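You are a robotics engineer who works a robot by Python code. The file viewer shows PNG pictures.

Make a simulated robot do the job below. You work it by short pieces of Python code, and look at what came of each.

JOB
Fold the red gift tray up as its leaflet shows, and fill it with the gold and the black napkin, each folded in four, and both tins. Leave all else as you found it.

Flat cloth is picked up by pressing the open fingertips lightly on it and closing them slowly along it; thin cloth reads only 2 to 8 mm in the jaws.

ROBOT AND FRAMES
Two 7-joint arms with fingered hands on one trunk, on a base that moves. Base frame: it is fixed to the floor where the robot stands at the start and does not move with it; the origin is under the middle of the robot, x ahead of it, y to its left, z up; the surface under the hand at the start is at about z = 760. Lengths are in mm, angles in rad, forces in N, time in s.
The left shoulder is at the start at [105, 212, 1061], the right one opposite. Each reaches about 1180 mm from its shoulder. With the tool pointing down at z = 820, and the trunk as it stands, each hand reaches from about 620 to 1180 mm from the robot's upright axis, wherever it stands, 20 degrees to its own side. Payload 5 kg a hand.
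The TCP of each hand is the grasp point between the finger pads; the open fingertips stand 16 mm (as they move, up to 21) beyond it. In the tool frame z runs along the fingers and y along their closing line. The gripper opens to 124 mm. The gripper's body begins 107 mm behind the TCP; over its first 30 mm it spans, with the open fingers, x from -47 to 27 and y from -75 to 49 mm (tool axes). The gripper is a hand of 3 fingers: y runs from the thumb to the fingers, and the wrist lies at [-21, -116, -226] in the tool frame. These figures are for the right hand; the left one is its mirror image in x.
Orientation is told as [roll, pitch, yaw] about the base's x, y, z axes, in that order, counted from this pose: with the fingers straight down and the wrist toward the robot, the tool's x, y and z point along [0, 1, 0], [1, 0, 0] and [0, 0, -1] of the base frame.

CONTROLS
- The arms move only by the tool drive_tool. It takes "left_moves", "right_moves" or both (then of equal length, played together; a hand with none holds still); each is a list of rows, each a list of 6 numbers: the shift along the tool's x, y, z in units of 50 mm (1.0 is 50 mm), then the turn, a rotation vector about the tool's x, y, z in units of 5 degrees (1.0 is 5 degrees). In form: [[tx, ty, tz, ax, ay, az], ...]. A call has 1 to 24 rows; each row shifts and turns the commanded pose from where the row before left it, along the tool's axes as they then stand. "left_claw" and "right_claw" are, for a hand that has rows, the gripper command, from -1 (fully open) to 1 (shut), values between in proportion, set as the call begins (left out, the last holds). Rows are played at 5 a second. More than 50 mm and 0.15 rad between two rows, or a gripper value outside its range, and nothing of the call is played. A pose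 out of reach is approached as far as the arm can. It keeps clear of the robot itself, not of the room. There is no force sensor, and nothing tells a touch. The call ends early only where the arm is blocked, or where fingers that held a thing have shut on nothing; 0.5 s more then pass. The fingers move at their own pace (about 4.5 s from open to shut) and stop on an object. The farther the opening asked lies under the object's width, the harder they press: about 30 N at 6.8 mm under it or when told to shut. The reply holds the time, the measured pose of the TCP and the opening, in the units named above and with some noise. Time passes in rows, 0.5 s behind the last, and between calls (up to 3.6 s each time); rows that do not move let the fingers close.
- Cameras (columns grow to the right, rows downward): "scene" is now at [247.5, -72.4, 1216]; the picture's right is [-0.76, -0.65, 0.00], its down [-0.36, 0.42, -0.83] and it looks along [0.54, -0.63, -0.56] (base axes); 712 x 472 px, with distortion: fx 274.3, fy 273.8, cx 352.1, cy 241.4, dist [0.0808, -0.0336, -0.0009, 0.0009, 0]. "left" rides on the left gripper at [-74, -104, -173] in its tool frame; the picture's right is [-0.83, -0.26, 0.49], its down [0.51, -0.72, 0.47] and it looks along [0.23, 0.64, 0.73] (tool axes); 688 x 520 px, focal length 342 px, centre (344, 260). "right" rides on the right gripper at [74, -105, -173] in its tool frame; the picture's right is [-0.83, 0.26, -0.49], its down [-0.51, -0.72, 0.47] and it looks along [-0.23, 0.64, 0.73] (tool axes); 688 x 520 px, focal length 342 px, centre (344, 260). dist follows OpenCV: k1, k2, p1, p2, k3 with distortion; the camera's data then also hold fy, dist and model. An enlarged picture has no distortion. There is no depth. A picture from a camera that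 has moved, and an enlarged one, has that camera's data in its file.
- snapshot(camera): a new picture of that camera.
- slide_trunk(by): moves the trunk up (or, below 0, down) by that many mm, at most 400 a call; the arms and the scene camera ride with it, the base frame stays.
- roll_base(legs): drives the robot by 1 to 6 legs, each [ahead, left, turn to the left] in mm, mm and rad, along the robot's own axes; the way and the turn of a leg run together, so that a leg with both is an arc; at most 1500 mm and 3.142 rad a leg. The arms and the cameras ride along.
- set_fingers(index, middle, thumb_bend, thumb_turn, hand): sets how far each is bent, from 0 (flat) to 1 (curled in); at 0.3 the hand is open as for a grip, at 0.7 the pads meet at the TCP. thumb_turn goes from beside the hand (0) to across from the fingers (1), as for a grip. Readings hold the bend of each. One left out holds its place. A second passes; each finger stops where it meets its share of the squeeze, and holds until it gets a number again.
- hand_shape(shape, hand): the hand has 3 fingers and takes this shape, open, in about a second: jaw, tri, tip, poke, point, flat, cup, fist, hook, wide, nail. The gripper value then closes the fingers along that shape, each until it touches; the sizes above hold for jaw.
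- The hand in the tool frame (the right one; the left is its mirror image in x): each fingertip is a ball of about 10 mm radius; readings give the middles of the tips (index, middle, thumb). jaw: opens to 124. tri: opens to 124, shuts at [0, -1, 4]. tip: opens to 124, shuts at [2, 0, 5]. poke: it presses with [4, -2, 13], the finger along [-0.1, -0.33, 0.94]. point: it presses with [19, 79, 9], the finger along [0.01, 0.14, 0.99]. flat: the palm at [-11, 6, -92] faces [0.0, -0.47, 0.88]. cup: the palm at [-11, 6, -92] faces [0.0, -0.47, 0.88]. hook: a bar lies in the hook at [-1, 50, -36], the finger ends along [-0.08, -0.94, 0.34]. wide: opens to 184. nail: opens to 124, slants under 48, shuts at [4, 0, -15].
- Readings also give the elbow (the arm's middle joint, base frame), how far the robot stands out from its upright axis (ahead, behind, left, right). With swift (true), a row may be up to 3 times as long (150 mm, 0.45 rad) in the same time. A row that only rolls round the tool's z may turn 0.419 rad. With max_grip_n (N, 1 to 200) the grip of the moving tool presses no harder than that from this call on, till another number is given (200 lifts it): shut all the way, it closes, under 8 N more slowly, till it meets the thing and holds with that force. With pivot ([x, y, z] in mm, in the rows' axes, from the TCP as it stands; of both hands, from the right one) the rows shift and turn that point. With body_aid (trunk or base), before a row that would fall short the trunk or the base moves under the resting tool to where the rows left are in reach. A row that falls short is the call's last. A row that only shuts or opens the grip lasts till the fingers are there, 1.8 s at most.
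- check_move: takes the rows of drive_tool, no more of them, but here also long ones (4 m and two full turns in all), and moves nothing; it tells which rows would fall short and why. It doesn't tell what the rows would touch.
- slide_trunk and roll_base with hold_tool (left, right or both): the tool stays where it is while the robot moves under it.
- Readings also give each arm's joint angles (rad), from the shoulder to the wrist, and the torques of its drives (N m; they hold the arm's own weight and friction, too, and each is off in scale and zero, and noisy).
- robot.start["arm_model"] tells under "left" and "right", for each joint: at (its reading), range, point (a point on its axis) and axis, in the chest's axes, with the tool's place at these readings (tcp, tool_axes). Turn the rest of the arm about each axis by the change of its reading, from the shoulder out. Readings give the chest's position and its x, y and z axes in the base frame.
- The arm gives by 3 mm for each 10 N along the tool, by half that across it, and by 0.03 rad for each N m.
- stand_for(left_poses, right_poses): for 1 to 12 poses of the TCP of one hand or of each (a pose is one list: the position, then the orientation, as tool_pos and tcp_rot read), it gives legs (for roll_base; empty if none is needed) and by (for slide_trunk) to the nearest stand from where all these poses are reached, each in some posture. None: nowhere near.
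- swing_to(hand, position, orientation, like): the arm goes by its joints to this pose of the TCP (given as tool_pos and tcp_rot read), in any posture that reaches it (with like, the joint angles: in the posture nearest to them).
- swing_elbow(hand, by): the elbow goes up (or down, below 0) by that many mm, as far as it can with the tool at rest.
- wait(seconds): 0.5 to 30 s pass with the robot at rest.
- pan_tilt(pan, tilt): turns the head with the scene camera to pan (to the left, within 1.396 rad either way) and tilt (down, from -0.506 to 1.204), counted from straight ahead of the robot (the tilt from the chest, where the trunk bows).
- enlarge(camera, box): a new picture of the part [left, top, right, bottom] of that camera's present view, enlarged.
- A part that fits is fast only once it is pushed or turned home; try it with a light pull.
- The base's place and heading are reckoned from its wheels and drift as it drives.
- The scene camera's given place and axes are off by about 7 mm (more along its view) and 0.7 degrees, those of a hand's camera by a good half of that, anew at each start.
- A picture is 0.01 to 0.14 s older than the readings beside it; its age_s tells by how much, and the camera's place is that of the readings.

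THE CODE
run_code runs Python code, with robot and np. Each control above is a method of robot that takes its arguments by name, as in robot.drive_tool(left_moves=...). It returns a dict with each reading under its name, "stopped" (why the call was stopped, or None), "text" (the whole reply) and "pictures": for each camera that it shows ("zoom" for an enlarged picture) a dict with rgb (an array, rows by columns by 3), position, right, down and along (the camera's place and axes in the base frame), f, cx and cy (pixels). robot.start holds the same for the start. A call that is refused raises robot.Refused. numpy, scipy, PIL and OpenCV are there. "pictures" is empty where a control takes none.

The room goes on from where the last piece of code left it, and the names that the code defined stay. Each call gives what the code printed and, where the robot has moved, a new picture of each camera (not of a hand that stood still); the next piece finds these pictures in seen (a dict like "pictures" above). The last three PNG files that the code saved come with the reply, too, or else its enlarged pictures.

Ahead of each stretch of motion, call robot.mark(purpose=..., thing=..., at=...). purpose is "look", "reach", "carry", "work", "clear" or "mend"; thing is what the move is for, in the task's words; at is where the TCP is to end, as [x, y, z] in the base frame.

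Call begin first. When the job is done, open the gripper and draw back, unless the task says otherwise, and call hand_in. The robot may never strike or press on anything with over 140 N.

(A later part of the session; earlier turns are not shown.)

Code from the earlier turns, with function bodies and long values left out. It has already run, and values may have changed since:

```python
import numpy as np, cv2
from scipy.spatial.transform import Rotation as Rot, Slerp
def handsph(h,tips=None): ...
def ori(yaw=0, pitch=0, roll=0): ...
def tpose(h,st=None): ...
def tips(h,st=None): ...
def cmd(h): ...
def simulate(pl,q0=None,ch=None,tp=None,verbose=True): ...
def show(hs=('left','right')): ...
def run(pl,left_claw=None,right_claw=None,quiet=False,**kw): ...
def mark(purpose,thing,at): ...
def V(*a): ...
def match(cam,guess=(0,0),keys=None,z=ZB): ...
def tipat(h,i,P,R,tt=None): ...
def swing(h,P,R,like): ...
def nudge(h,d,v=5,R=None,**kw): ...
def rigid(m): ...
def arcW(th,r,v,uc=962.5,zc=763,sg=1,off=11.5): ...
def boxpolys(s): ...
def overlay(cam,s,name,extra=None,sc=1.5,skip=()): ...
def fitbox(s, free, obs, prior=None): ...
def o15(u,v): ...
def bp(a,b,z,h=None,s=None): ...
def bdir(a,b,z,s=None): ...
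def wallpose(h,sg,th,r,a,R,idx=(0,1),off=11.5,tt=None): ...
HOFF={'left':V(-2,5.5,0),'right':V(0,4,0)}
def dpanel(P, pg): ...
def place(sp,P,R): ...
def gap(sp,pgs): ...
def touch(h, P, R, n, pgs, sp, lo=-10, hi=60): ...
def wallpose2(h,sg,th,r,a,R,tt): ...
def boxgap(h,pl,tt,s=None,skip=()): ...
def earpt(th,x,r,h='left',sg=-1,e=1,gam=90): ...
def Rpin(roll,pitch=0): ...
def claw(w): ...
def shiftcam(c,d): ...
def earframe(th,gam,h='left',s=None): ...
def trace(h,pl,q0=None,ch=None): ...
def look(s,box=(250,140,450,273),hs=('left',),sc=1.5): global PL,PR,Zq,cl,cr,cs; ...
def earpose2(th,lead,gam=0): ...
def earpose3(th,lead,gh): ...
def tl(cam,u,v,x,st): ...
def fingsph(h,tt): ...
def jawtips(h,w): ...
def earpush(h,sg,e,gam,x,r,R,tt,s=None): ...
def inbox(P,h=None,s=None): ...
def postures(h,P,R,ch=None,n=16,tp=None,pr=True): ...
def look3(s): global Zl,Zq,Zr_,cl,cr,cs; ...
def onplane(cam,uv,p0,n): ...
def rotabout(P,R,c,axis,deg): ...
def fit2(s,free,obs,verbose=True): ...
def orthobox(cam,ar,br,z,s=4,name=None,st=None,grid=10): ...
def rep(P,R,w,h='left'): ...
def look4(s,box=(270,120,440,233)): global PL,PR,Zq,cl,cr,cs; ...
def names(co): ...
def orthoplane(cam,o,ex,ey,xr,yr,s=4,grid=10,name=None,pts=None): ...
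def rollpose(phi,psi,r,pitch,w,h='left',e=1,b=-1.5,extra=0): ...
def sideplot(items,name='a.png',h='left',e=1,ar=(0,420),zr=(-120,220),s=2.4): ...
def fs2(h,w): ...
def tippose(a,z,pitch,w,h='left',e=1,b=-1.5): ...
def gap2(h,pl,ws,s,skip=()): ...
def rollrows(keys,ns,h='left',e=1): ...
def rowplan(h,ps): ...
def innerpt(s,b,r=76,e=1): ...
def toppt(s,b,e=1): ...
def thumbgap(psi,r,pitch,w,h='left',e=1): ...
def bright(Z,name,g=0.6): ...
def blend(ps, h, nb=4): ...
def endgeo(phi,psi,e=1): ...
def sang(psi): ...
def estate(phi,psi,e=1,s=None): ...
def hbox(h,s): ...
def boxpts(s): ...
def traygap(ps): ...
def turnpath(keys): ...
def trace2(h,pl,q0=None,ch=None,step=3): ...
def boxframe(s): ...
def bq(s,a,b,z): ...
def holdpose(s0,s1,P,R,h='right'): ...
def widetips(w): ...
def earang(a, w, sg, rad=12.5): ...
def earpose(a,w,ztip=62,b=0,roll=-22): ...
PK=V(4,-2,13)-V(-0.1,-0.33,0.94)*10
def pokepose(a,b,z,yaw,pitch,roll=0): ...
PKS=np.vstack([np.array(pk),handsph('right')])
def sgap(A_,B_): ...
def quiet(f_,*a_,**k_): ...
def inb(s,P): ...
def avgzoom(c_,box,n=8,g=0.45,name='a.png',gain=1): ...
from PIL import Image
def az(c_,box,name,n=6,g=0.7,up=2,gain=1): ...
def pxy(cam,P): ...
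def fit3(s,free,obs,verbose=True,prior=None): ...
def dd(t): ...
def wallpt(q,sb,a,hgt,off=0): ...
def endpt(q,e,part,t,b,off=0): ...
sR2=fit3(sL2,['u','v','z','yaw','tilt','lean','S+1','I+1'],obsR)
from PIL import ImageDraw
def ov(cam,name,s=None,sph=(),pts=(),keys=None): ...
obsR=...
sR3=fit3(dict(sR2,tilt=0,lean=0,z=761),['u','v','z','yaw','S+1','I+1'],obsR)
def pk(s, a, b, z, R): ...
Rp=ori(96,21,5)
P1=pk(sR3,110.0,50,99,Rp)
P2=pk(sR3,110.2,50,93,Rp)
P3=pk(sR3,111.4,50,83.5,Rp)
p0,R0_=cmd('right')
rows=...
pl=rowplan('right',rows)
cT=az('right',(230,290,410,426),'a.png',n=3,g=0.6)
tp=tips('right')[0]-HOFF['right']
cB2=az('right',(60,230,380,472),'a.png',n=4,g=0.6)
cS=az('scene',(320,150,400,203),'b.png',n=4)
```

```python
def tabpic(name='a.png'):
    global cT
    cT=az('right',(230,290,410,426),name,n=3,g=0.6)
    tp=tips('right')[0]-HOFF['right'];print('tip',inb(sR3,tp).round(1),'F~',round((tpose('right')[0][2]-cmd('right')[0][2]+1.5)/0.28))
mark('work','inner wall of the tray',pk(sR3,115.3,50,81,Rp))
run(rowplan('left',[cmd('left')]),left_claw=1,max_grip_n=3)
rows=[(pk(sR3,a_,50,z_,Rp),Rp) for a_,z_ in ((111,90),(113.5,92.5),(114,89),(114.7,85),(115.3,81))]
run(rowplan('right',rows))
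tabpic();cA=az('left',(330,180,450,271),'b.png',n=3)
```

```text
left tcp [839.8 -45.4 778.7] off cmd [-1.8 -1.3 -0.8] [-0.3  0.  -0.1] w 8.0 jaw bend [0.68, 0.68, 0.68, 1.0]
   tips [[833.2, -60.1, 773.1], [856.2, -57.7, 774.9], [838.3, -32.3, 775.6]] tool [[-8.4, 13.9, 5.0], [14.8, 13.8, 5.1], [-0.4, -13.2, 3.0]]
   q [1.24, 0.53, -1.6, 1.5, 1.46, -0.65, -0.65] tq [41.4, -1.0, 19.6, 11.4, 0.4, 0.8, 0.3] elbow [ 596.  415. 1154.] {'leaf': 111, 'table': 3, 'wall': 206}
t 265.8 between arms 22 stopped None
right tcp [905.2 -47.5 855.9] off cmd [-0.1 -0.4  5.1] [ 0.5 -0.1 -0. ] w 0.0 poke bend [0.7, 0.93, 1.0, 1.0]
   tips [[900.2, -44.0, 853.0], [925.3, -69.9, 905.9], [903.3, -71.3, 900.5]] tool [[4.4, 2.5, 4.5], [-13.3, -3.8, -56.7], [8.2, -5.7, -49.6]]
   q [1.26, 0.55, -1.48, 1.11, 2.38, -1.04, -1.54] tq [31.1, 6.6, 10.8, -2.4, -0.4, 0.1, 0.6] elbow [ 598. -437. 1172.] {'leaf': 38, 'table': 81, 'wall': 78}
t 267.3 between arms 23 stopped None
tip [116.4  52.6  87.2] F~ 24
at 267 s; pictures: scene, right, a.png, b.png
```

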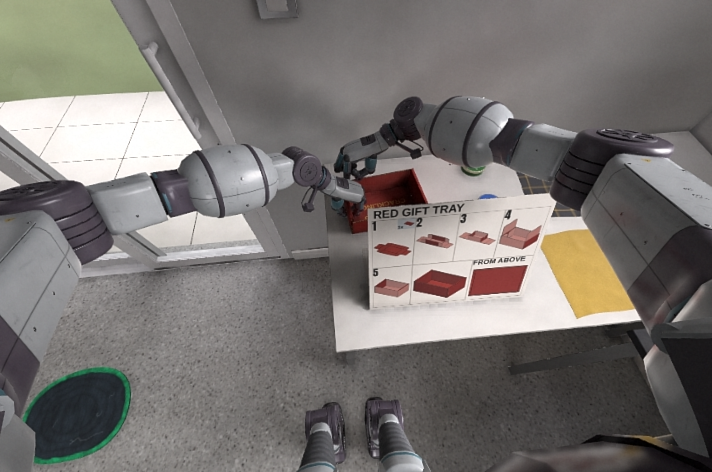

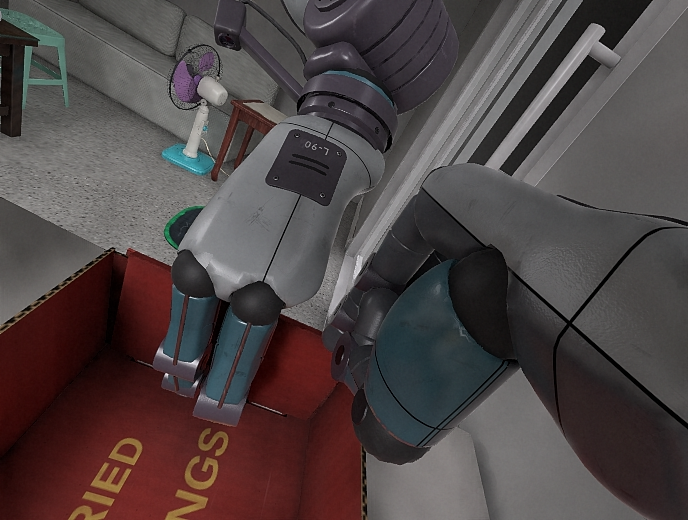

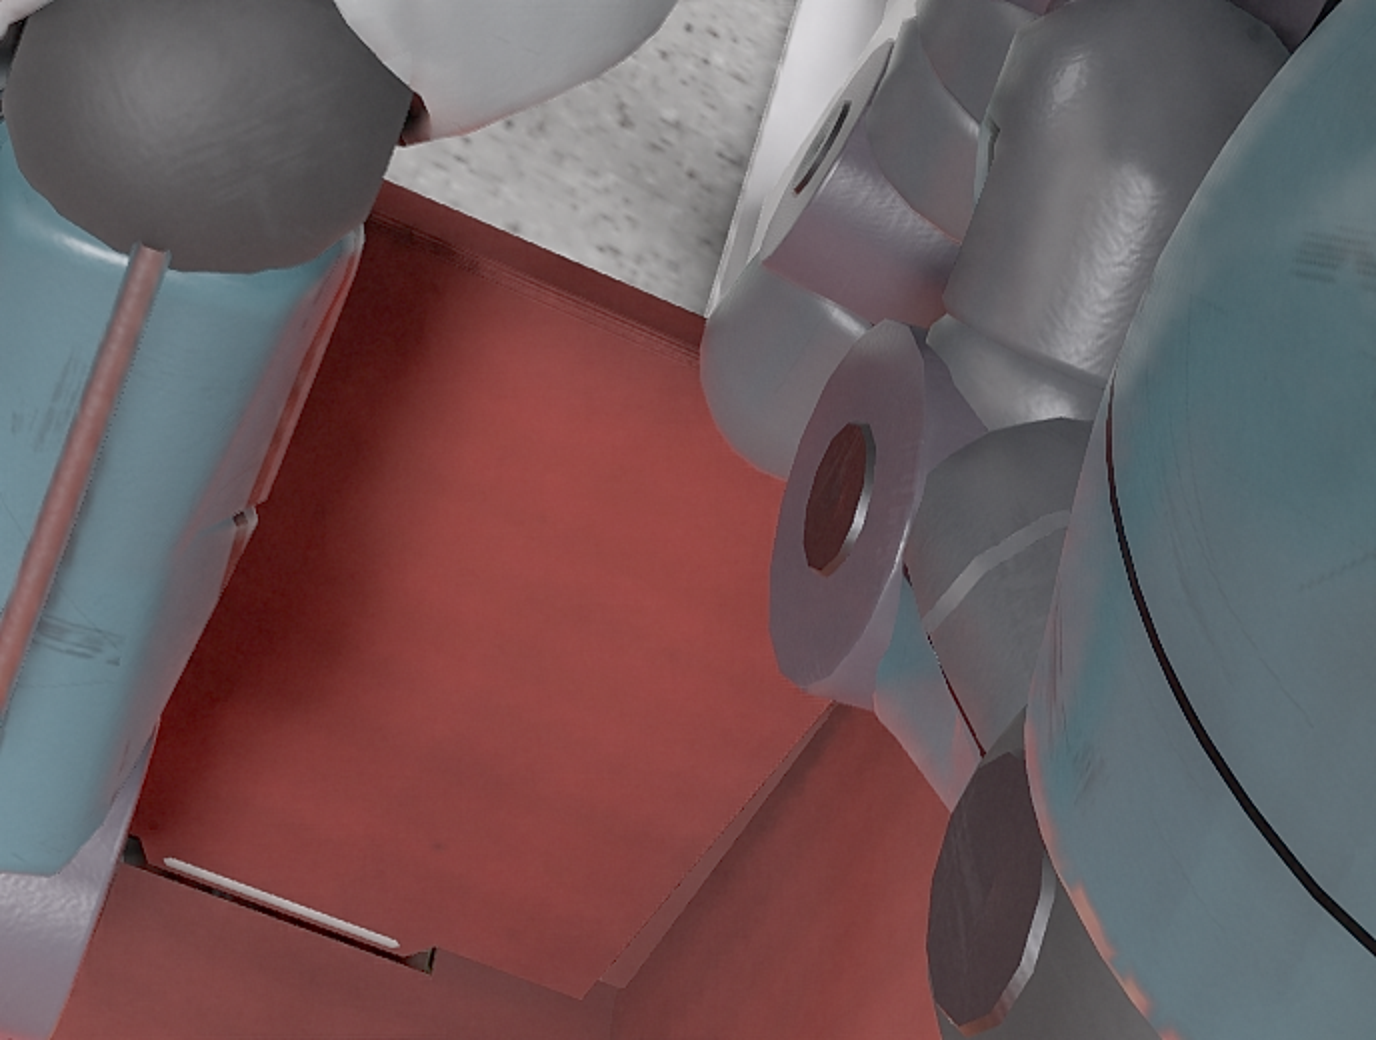

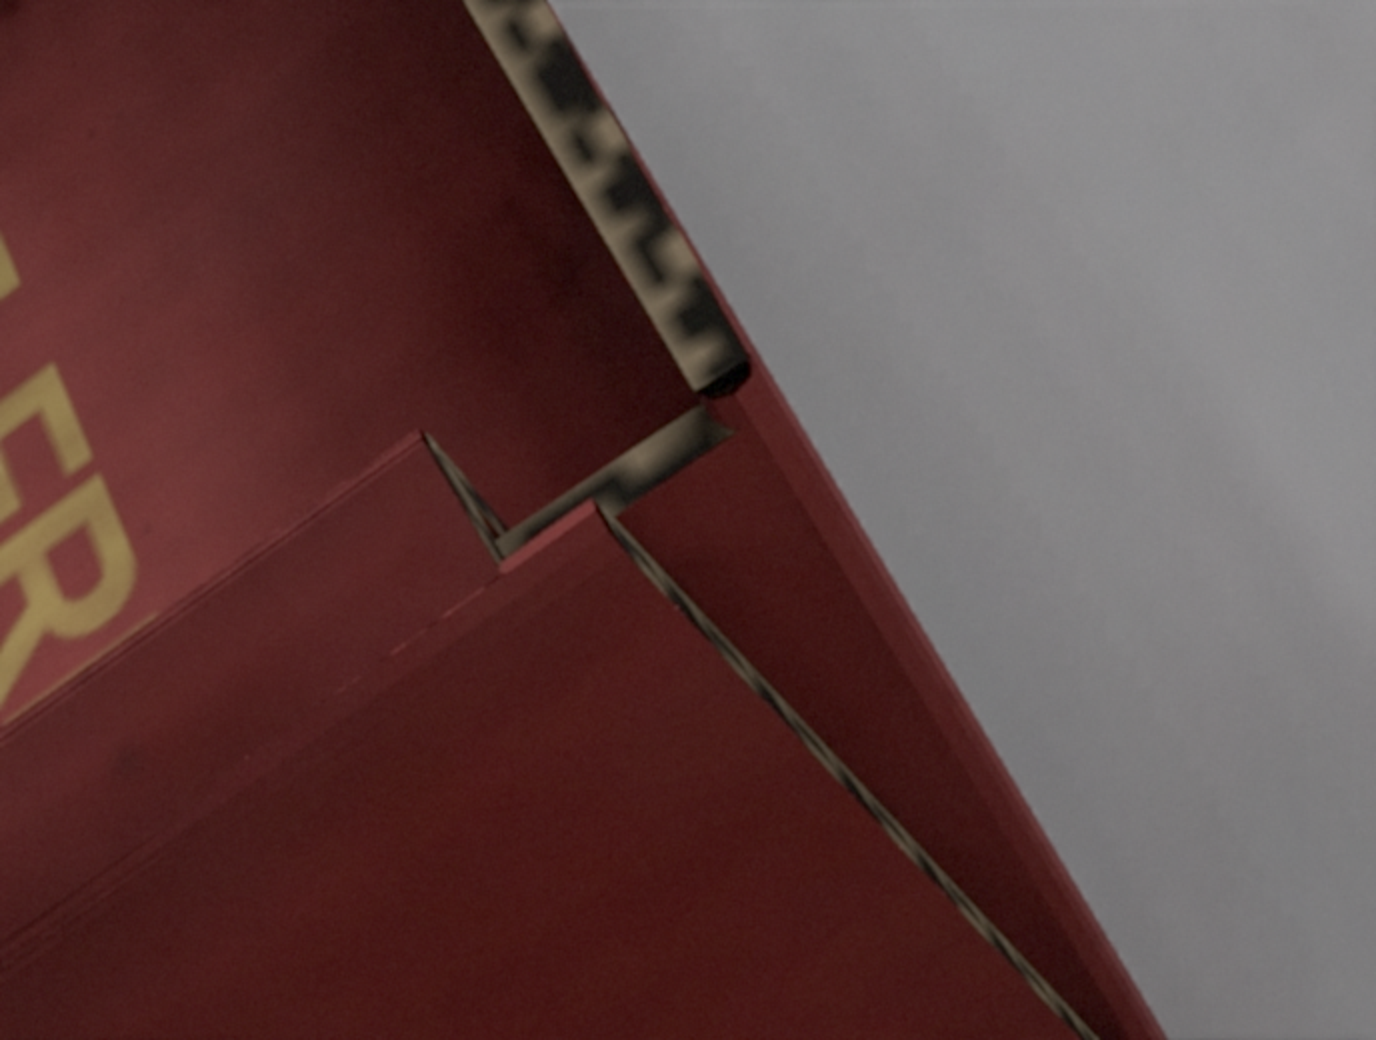

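```python
rows=[(pk(sR3,a_,50,z_,Rp),Rp) for a_,z_ in ((115.4,79),(115.5,77),(115.6,75))]
mark('work','inner wall of the tray',rows[-1][0])
run(rowplan('right',rows))
tabpic();cA=az('left',(330,180,450,271),'b.png',n=3)
cF=az('right',(250,375,310,420),'c.png',n=3,g=0.5)
```

```text
right tcp [905.  -46.1 855.7] off cmd [-0.4  0.7 10.9] [ 0.9 -0.2  0. ] w 0.0 poke bend [0.71, 0.93, 1.0, 1.0]
   tips [[901.0, -42.1, 853.8], [925.0, -68.7, 905.6], [902.8, -68.2, 900.4]] tool [[3.3, 3.3, 3.7], [-13.3, -3.8, -56.7], [8.2, -3.7, -49.1]]
   q [1.26, 0.54, -1.47, 1.1, 2.38, -1.04, -1.55] tq [25.2, 7.7, 4.8, -3.8, -2.8, 0.8, 0.3] elbow [ 598. -435. 1169.] {'leaf': 37, 'table': 83, 'wall': 78}
t 268.5 between arms 24 stopped None
tip [118.3  53.7  87.9] F~ 44
at 269 s; pictures: scene, a.png, b.png, c.png
```

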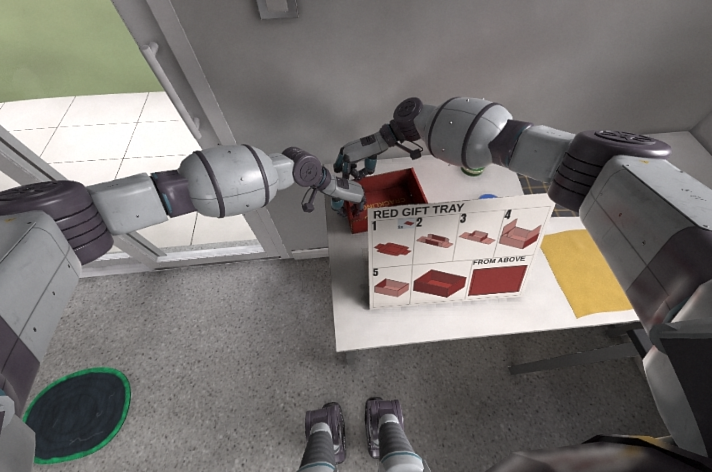

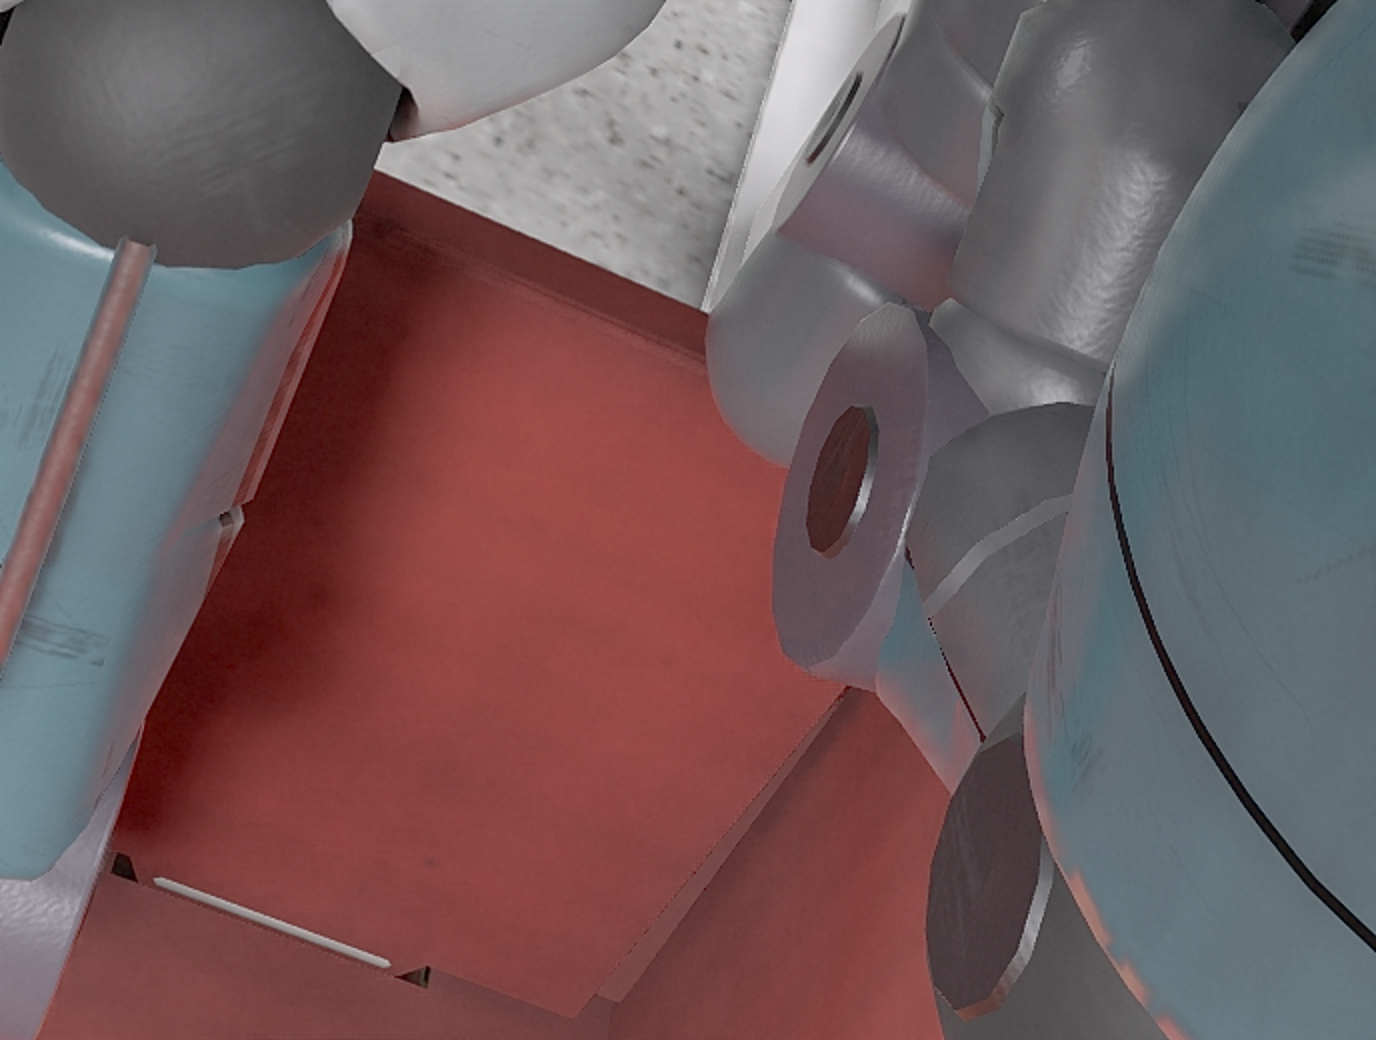

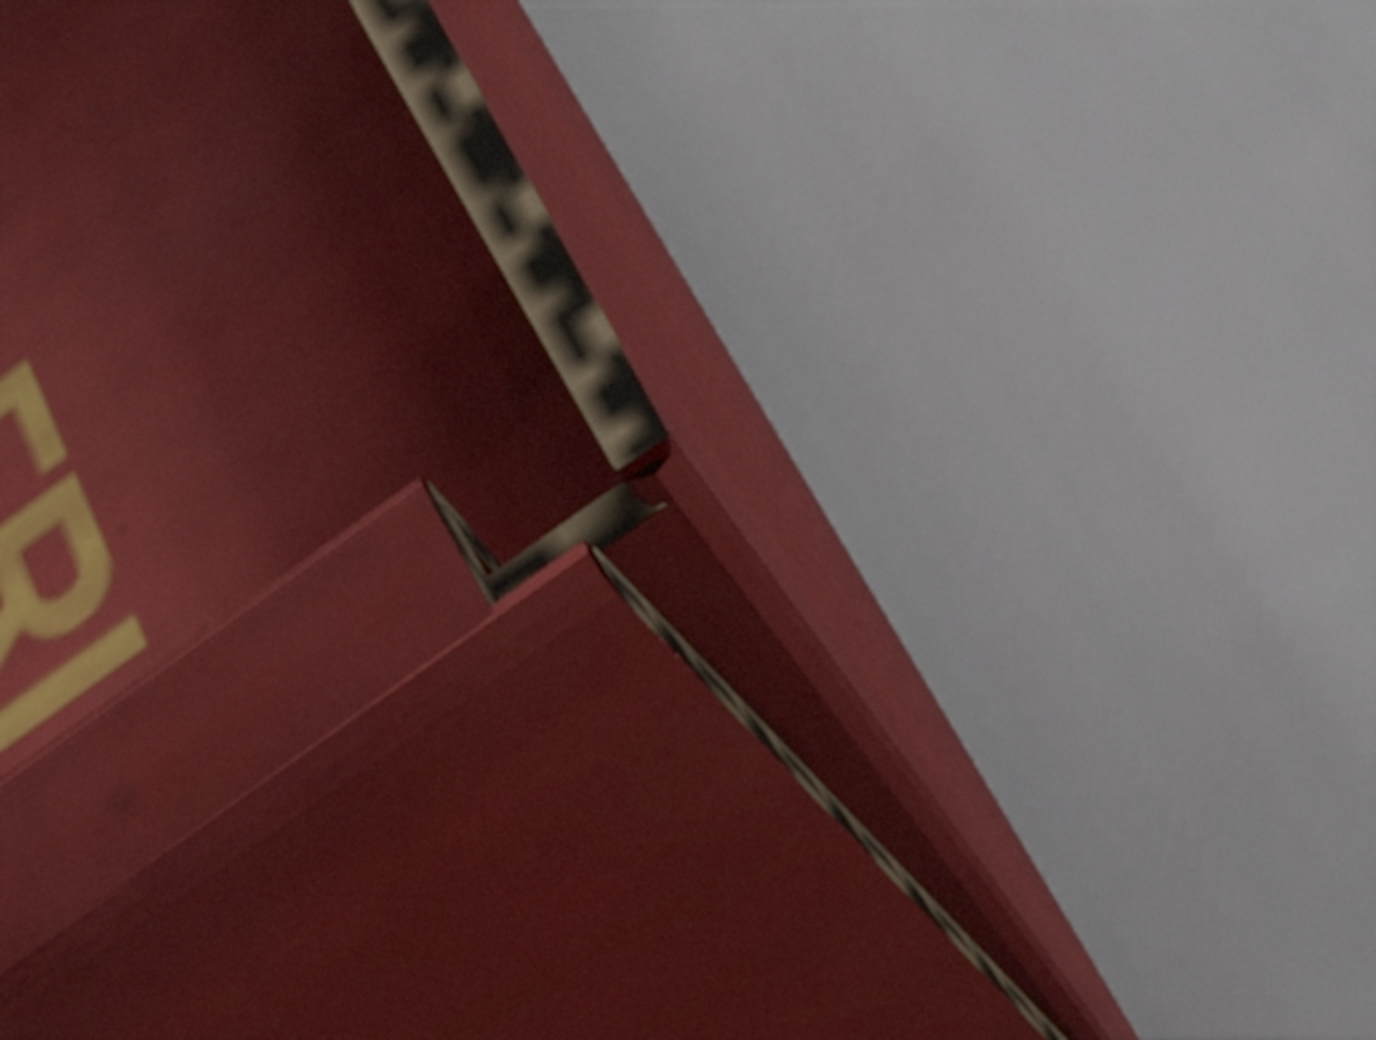

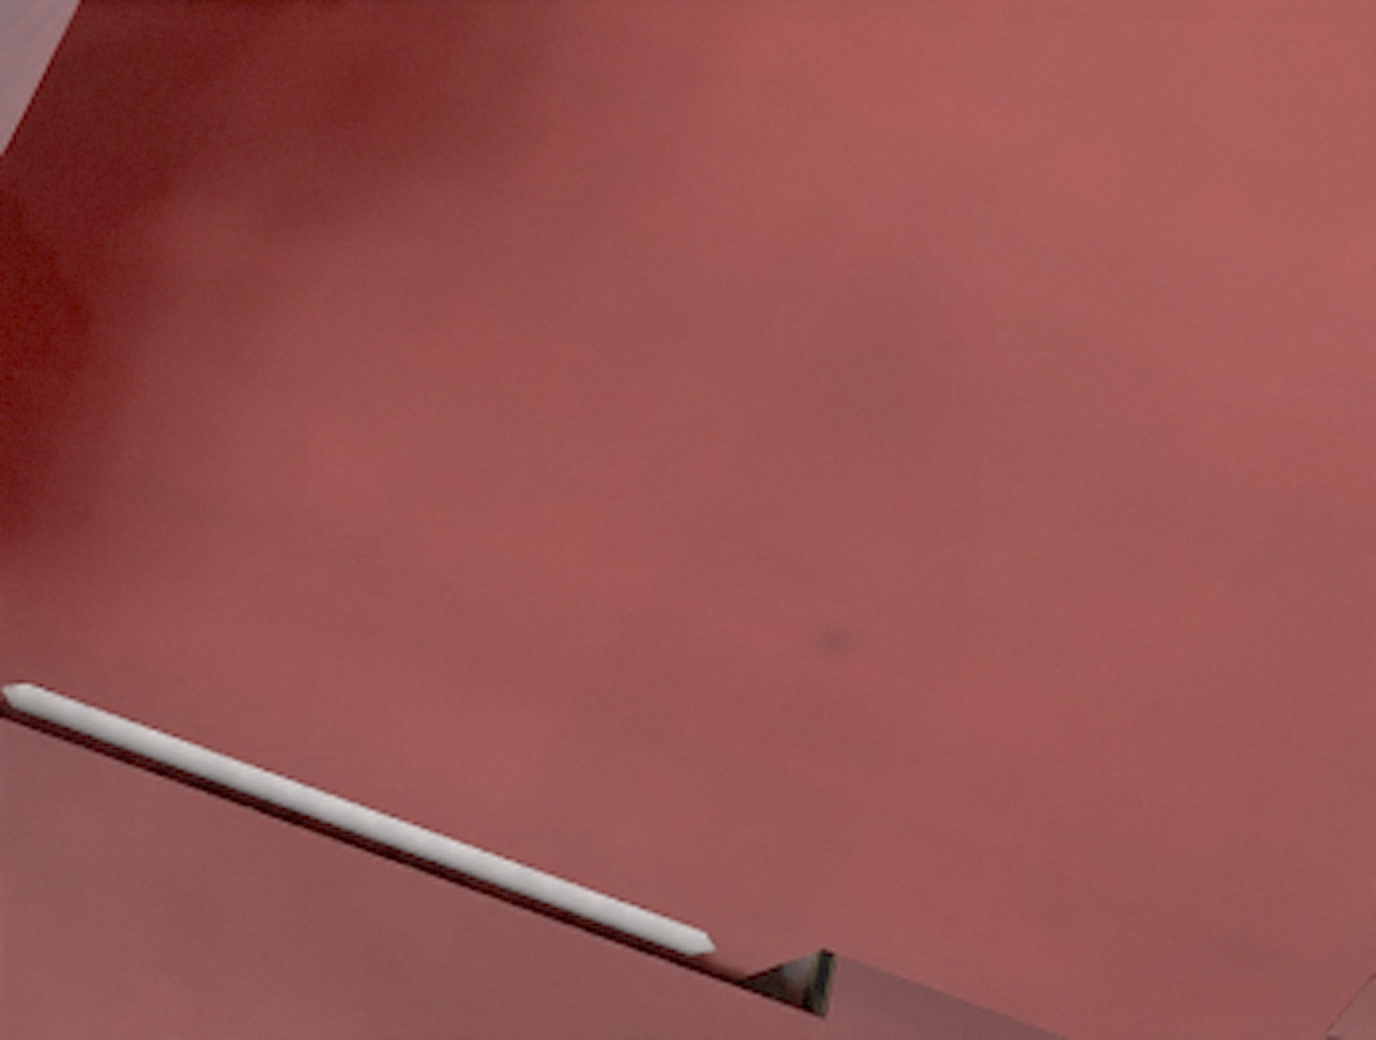

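```python
mark('work','inner wall of the tray',cmd('left')[0])
run(rowplan('left',[cmd('left')]*3),left_claw=1,max_grip_n=14)
cF=az('right',(250,375,310,420),'a.png',n=3,g=0.5)
cA=az('left',(330,180,450,271),'b.png',n=3)
show(('right',))
```

```text
left tcp [838.7 -45.4 778.8] off cmd [-2.9 -1.2 -0.7] [-0.3 -0.1 -0.1] w 7.2 jaw bend [0.68, 0.68, 0.68, 1.0]
   tips [[832.9, -59.5, 773.1], [855.7, -57.4, 776.3], [837.1, -34.2, 775.7]] tool [[-7.6, 13.4, 5.2], [15.5, 13.6, 3.9], [-0.7, -11.3, 3.0]]
   q [1.24, 0.53, -1.6, 1.5, 1.46, -0.65, -0.65] tq [44.5, -1.5, 22.0, 11.4, 0.4, 1.3, 0.3] elbow [ 596.  415. 1154.] {'leaf': 110, 'table': 3, 'wall': 208}
t 269.5 between arms 23 stopped None
right tcp [904.8 -46.6 855. ] off cmd [-0.5  0.2 10.2] [ 0.8 -0.1  0.1] w 0.0 poke bend [0.7, 0.93, 1.0, 1.0]
   tips [[900.3, -44.5, 852.1], [924.9, -69.2, 904.9], [902.7, -68.6, 899.8]] tool [[4.0, 1.2, 4.0], [-13.3, -3.8, -56.7], [8.2, -3.7, -49.1]]
   q [1.26, 0.54, -1.47, 1.1, 2.38, -1.04, -1.55] tq [28.0, 8.6, 5.4, -3.5, -2.5, 1.3, 0.4] elbow [ 598. -435. 1169.] {'leaf': 36, 'table': 81, 'wall': 78}
t 269.5 between arms 23 stopped None
at 270 s; pictures: scene, a.png, b.png
```

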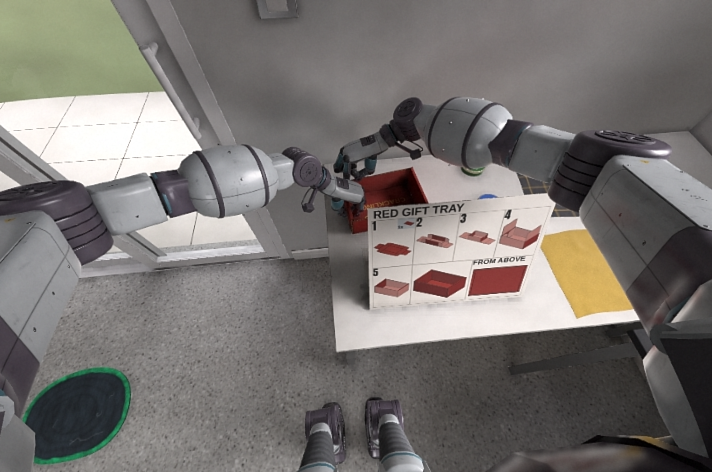

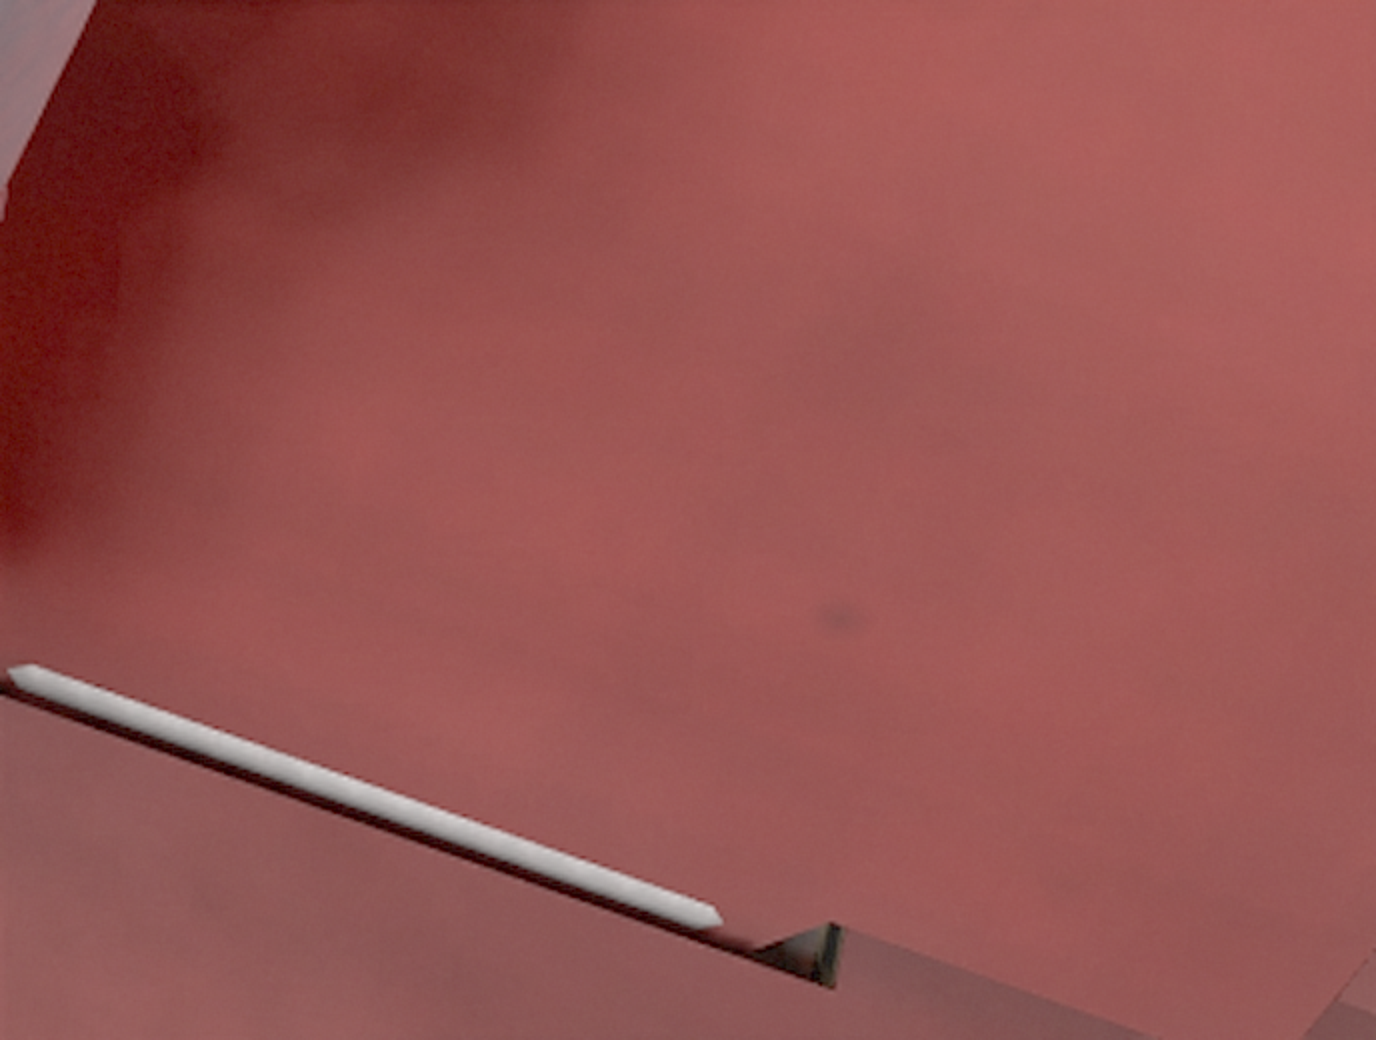

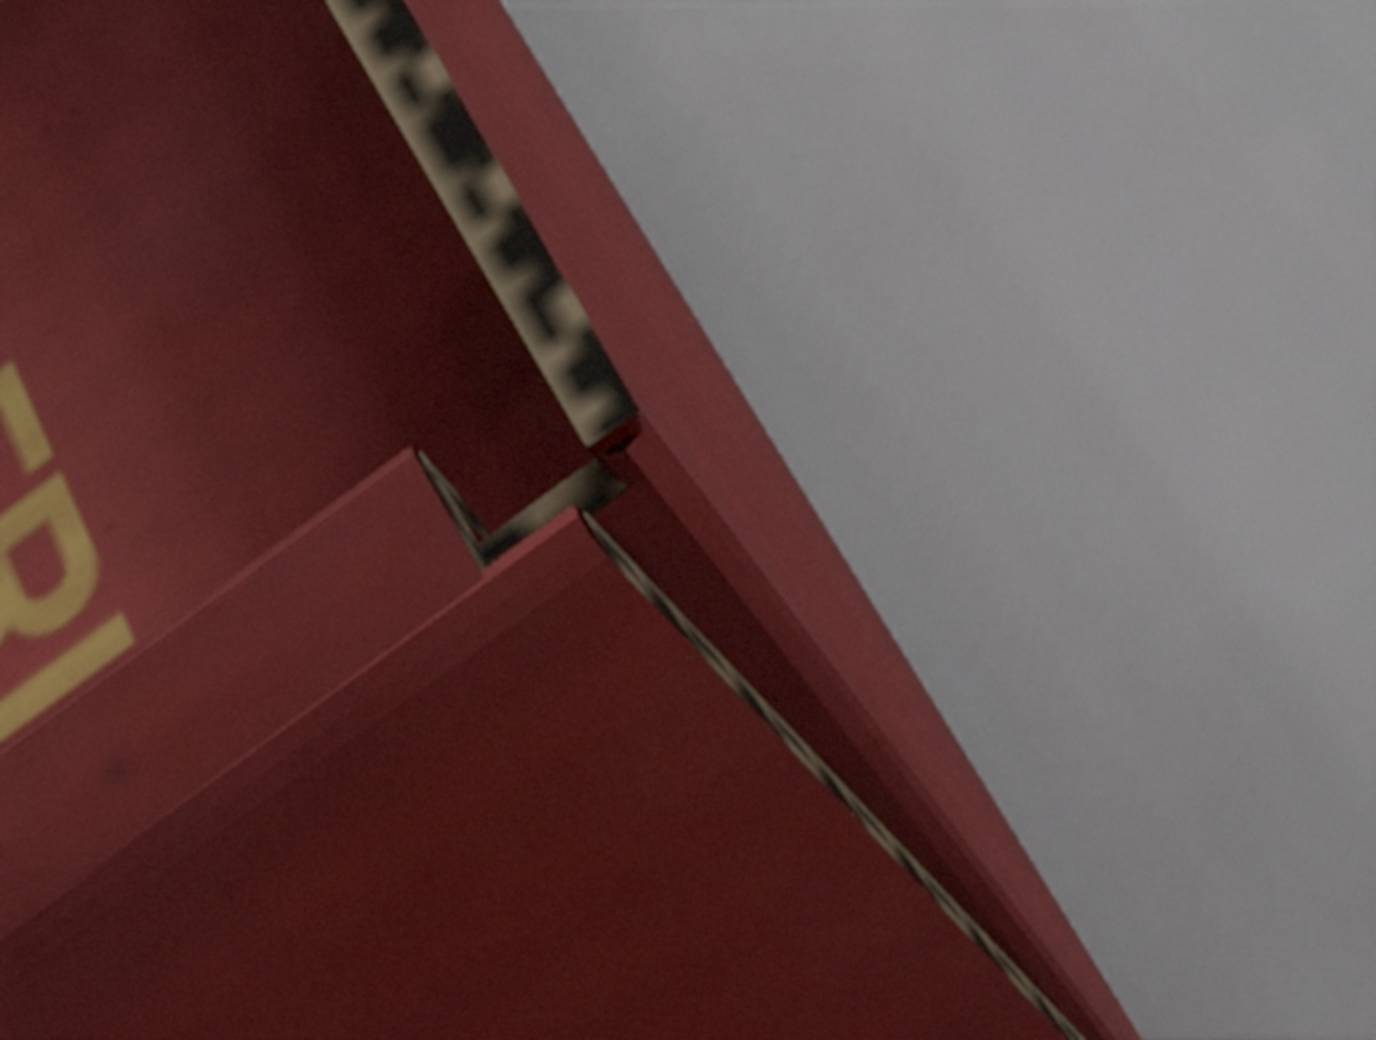

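```python
mark('clear','inner wall of the tray',pk(sR3,115,51,85.5,Rp))
rows=[(pk(sR3,a_,b_,z_,Rp),Rp) for a_,b_,z_ in ((115.6,50,75),(115.6,50,75),(115.6,50.5,78.5),(115.6,51,82),(115.6,51.5,85.5))]
pl=rowplan('right',rows);pl['left']=[cmd('left')]*len(pl['right'])
run(pl,left_claw=claw(24))
tabpic();cA=az('left',(330,180,450,271),'b.png',n=3)
cF=az('right',(250,375,310,420),'c.png',n=3,g=0.5)
```

```text
left tcp [840.7 -45.4 778.3] off cmd [-0.8 -1.2 -1.2] [-0.4 -0.1 -0.1] w 24.8 jaw bend [0.62, 0.63, 0.62, 1.0]
   tips [[834.3, -68.3, 772.4], [859.6, -64.7, 774.7], [838.6, -22.3, 775.3]] tool [[-9.1, 22.1, 5.3], [16.6, 21.0, 5.1], [-0.1, -23.2, 2.8]]
   q [1.24, 0.53, -1.6, 1.5, 1.46, -0.65, -0.65] tq [41.1, -0.7, 20.1, 9.9, 0.1, 1.1, 0.1] elbow [ 596.  415. 1154.] {'leaf': 112, 'table': 2, 'wall': 206}
right tcp [906.5 -47.7 855.8] off cmd [-0.3 -1.1  0.5] [ 0.2 -0.2 -0.1] w 0.0 poke bend [0.7, 0.93, 1.0, 1.0]
   tips [[902.2, -44.7, 853.5], [926.4, -69.8, 906.0], [904.2, -69.2, 900.8]] tool [[3.7, 2.2, 3.7], [-13.3, -3.8, -56.7], [8.2, -3.7, -49.1]]
   q [1.28, 0.55, -1.5, 1.12, 2.39, -1.03, -1.55] tq [39.0, 5.8, 15.9, 0.4, 1.4, -0.6, 1.0] elbow [ 599. -437. 1175.] {'leaf': 41, 'table': 82, 'wall': 77}
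t 272.7 between arms 24 stopped None
tip [115.5  54.6  87.6] F~ 7
at 273 s; pictures: scene, left, a.png, b.png, c.png
```

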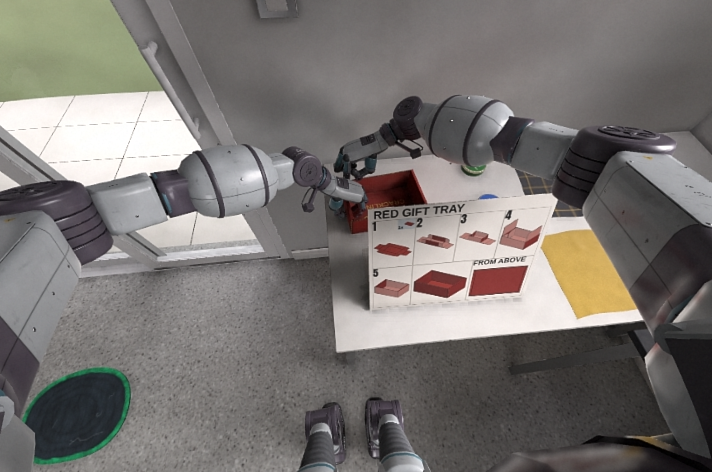

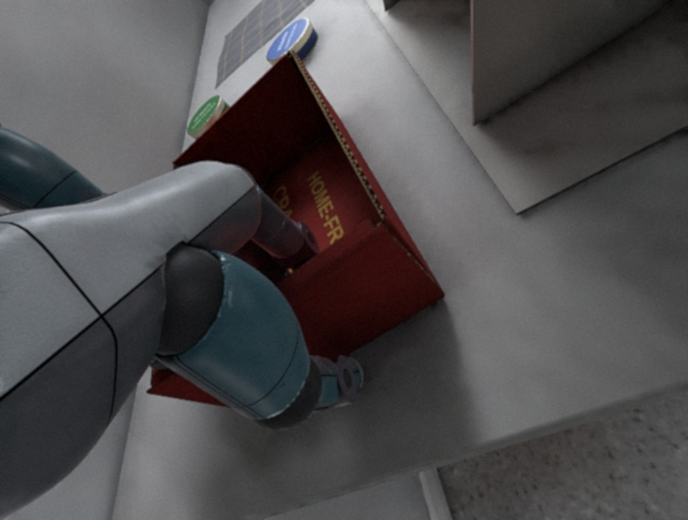

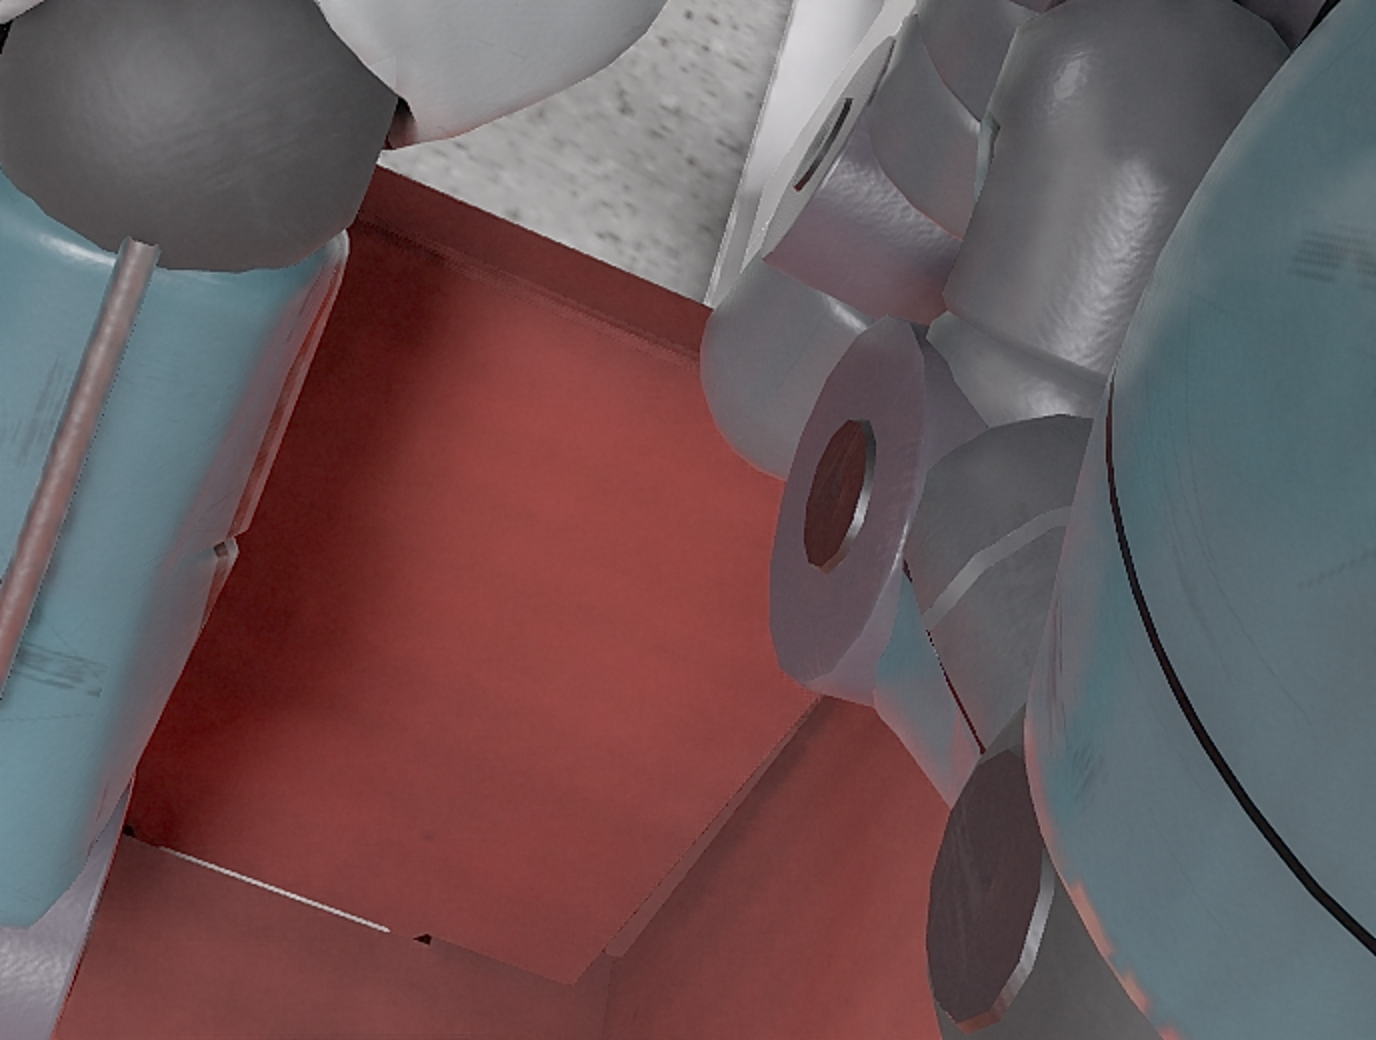

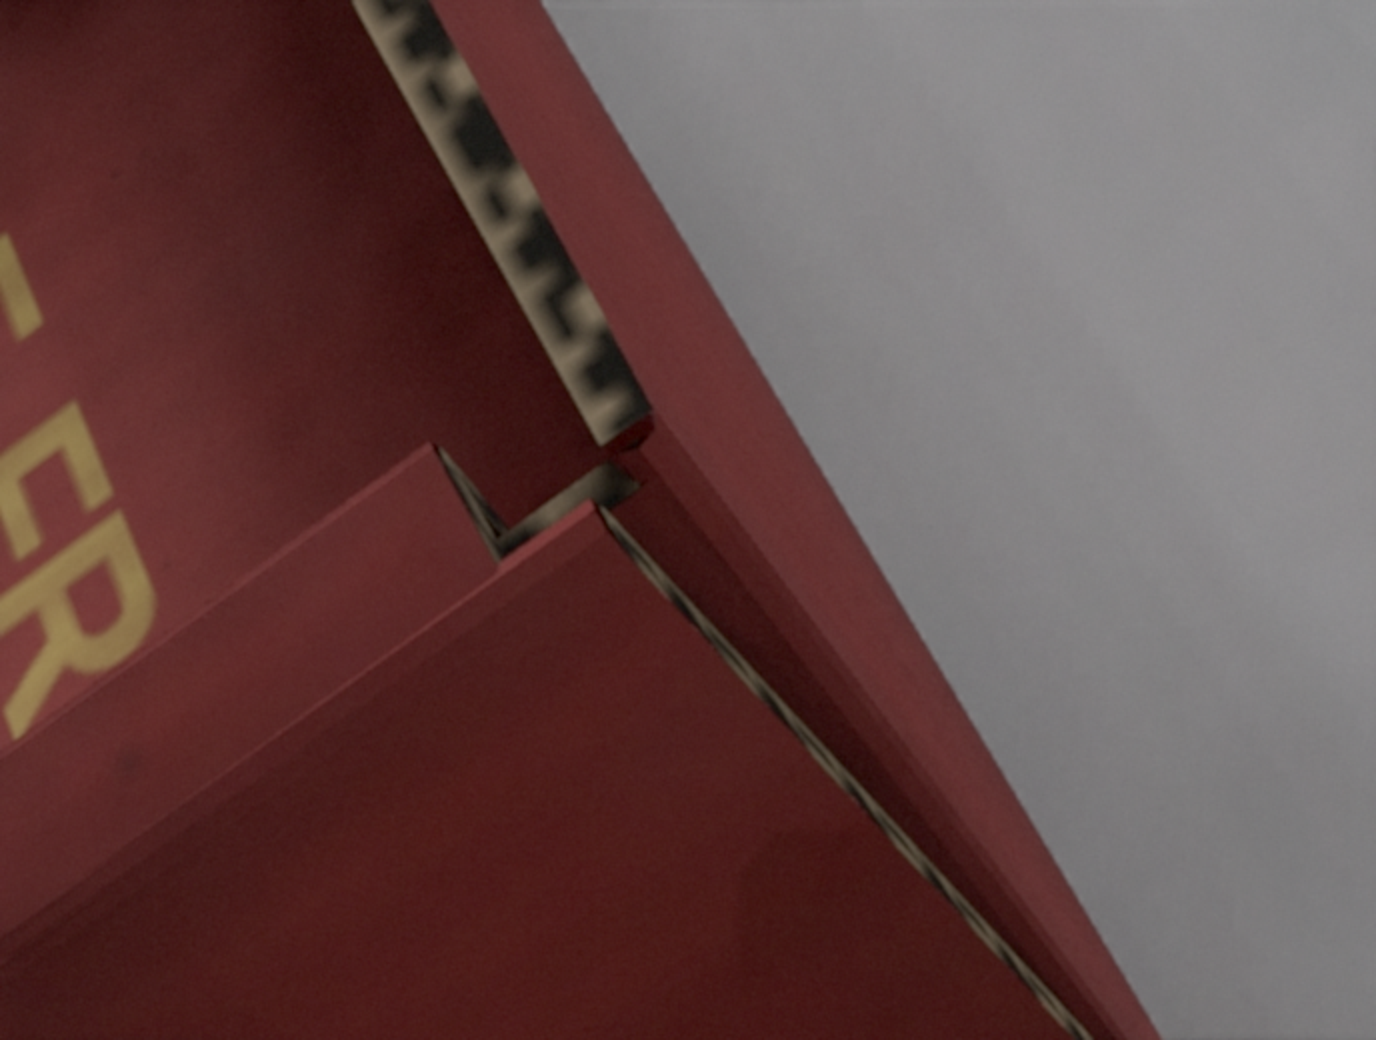

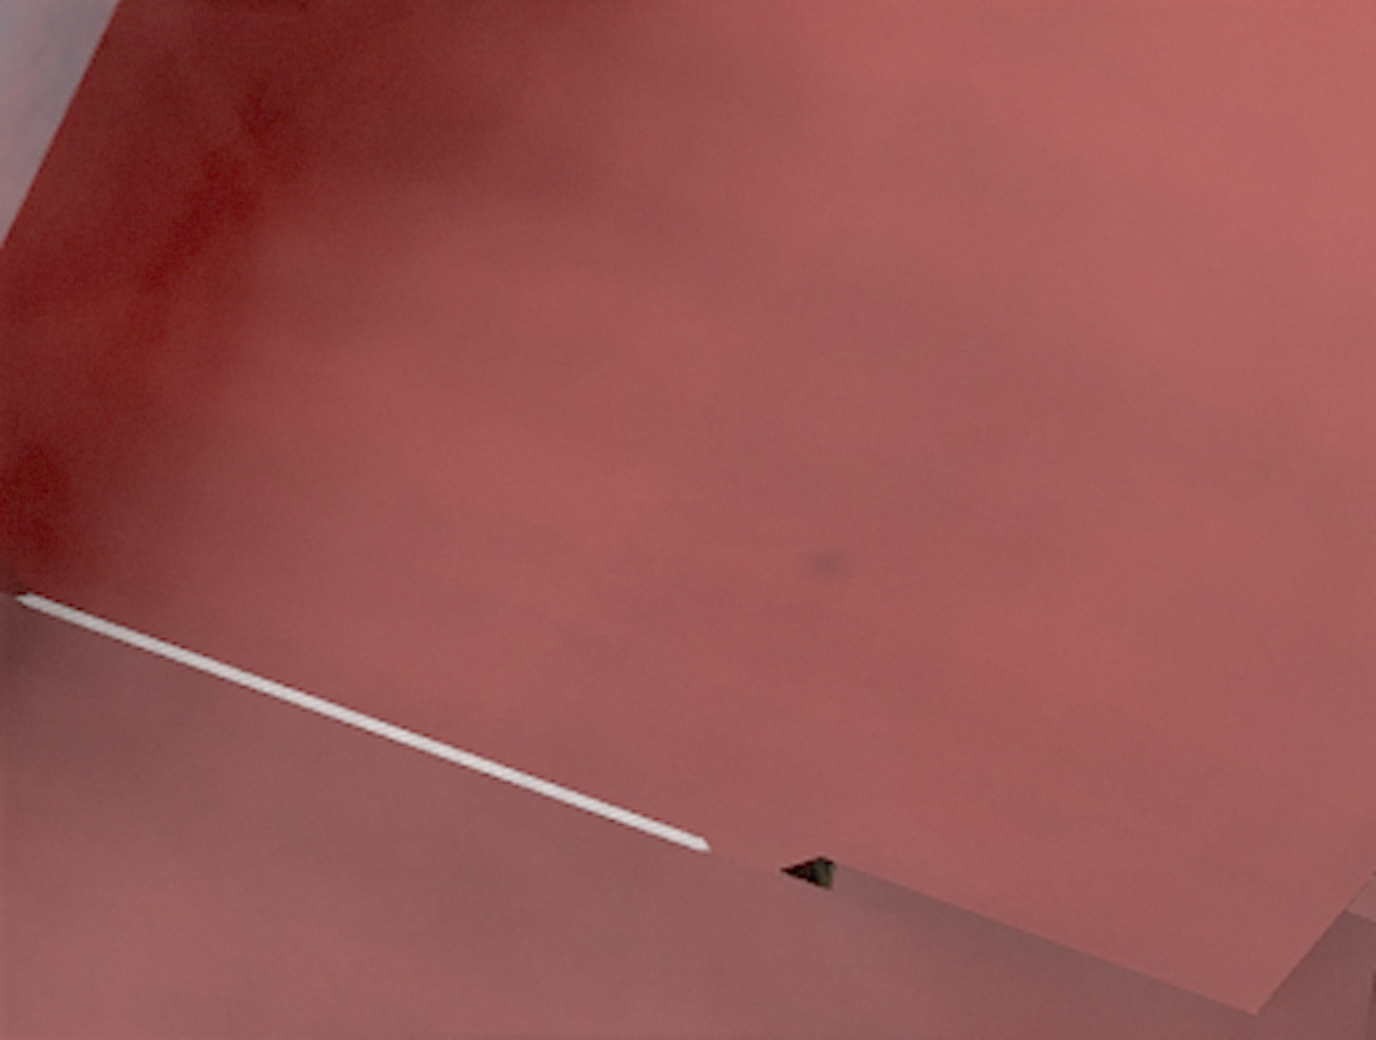

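```python
rows=[(pk(sR3,a_,b_,z_,Rp),Rp) for a_,b_,z_ in ((115,51.5,90),(113,52,98),(109,53,110))]
mark('clear','inner wall of the tray',rows[-1][0])
run(rowplan('right',rows))
cT=az('right',(60,250,380,492),'a.png',n=3,g=0.6);cA=az('left',(330,180,450,271),'b.png',n=3)
cF=az('right',(225,375,305,435),'c.png',n=3,g=0.5)
```

```text
right tcp [908.2 -54.1 878.6] off cmd [-0.8 -1.1 -1.2] [ 0.2 -0.  -0.1] w 0.0 poke bend [0.71, 0.93, 1.0, 1.0]
   tips [[903.4, -52.8, 875.6], [928.3, -76.1, 928.8], [906.1, -75.6, 923.6]] tool [[4.4, 0.4, 3.8], [-13.3, -3.8, -56.7], [8.2, -3.7, -49.1]]
   q [1.3, 0.57, -1.49, 1.15, 2.38, -1.04, -1.51] tq [42.3, 8.0, 16.7, 0.1, 1.6, -0.6, 1.0] elbow [ 599. -448. 1185.] {'leaf': 53, 'table': 105, 'wall': 74}
t 274.5 between arms 25 stopped None
at 275 s; pictures: scene, right, a.png, b.png, c.png
```

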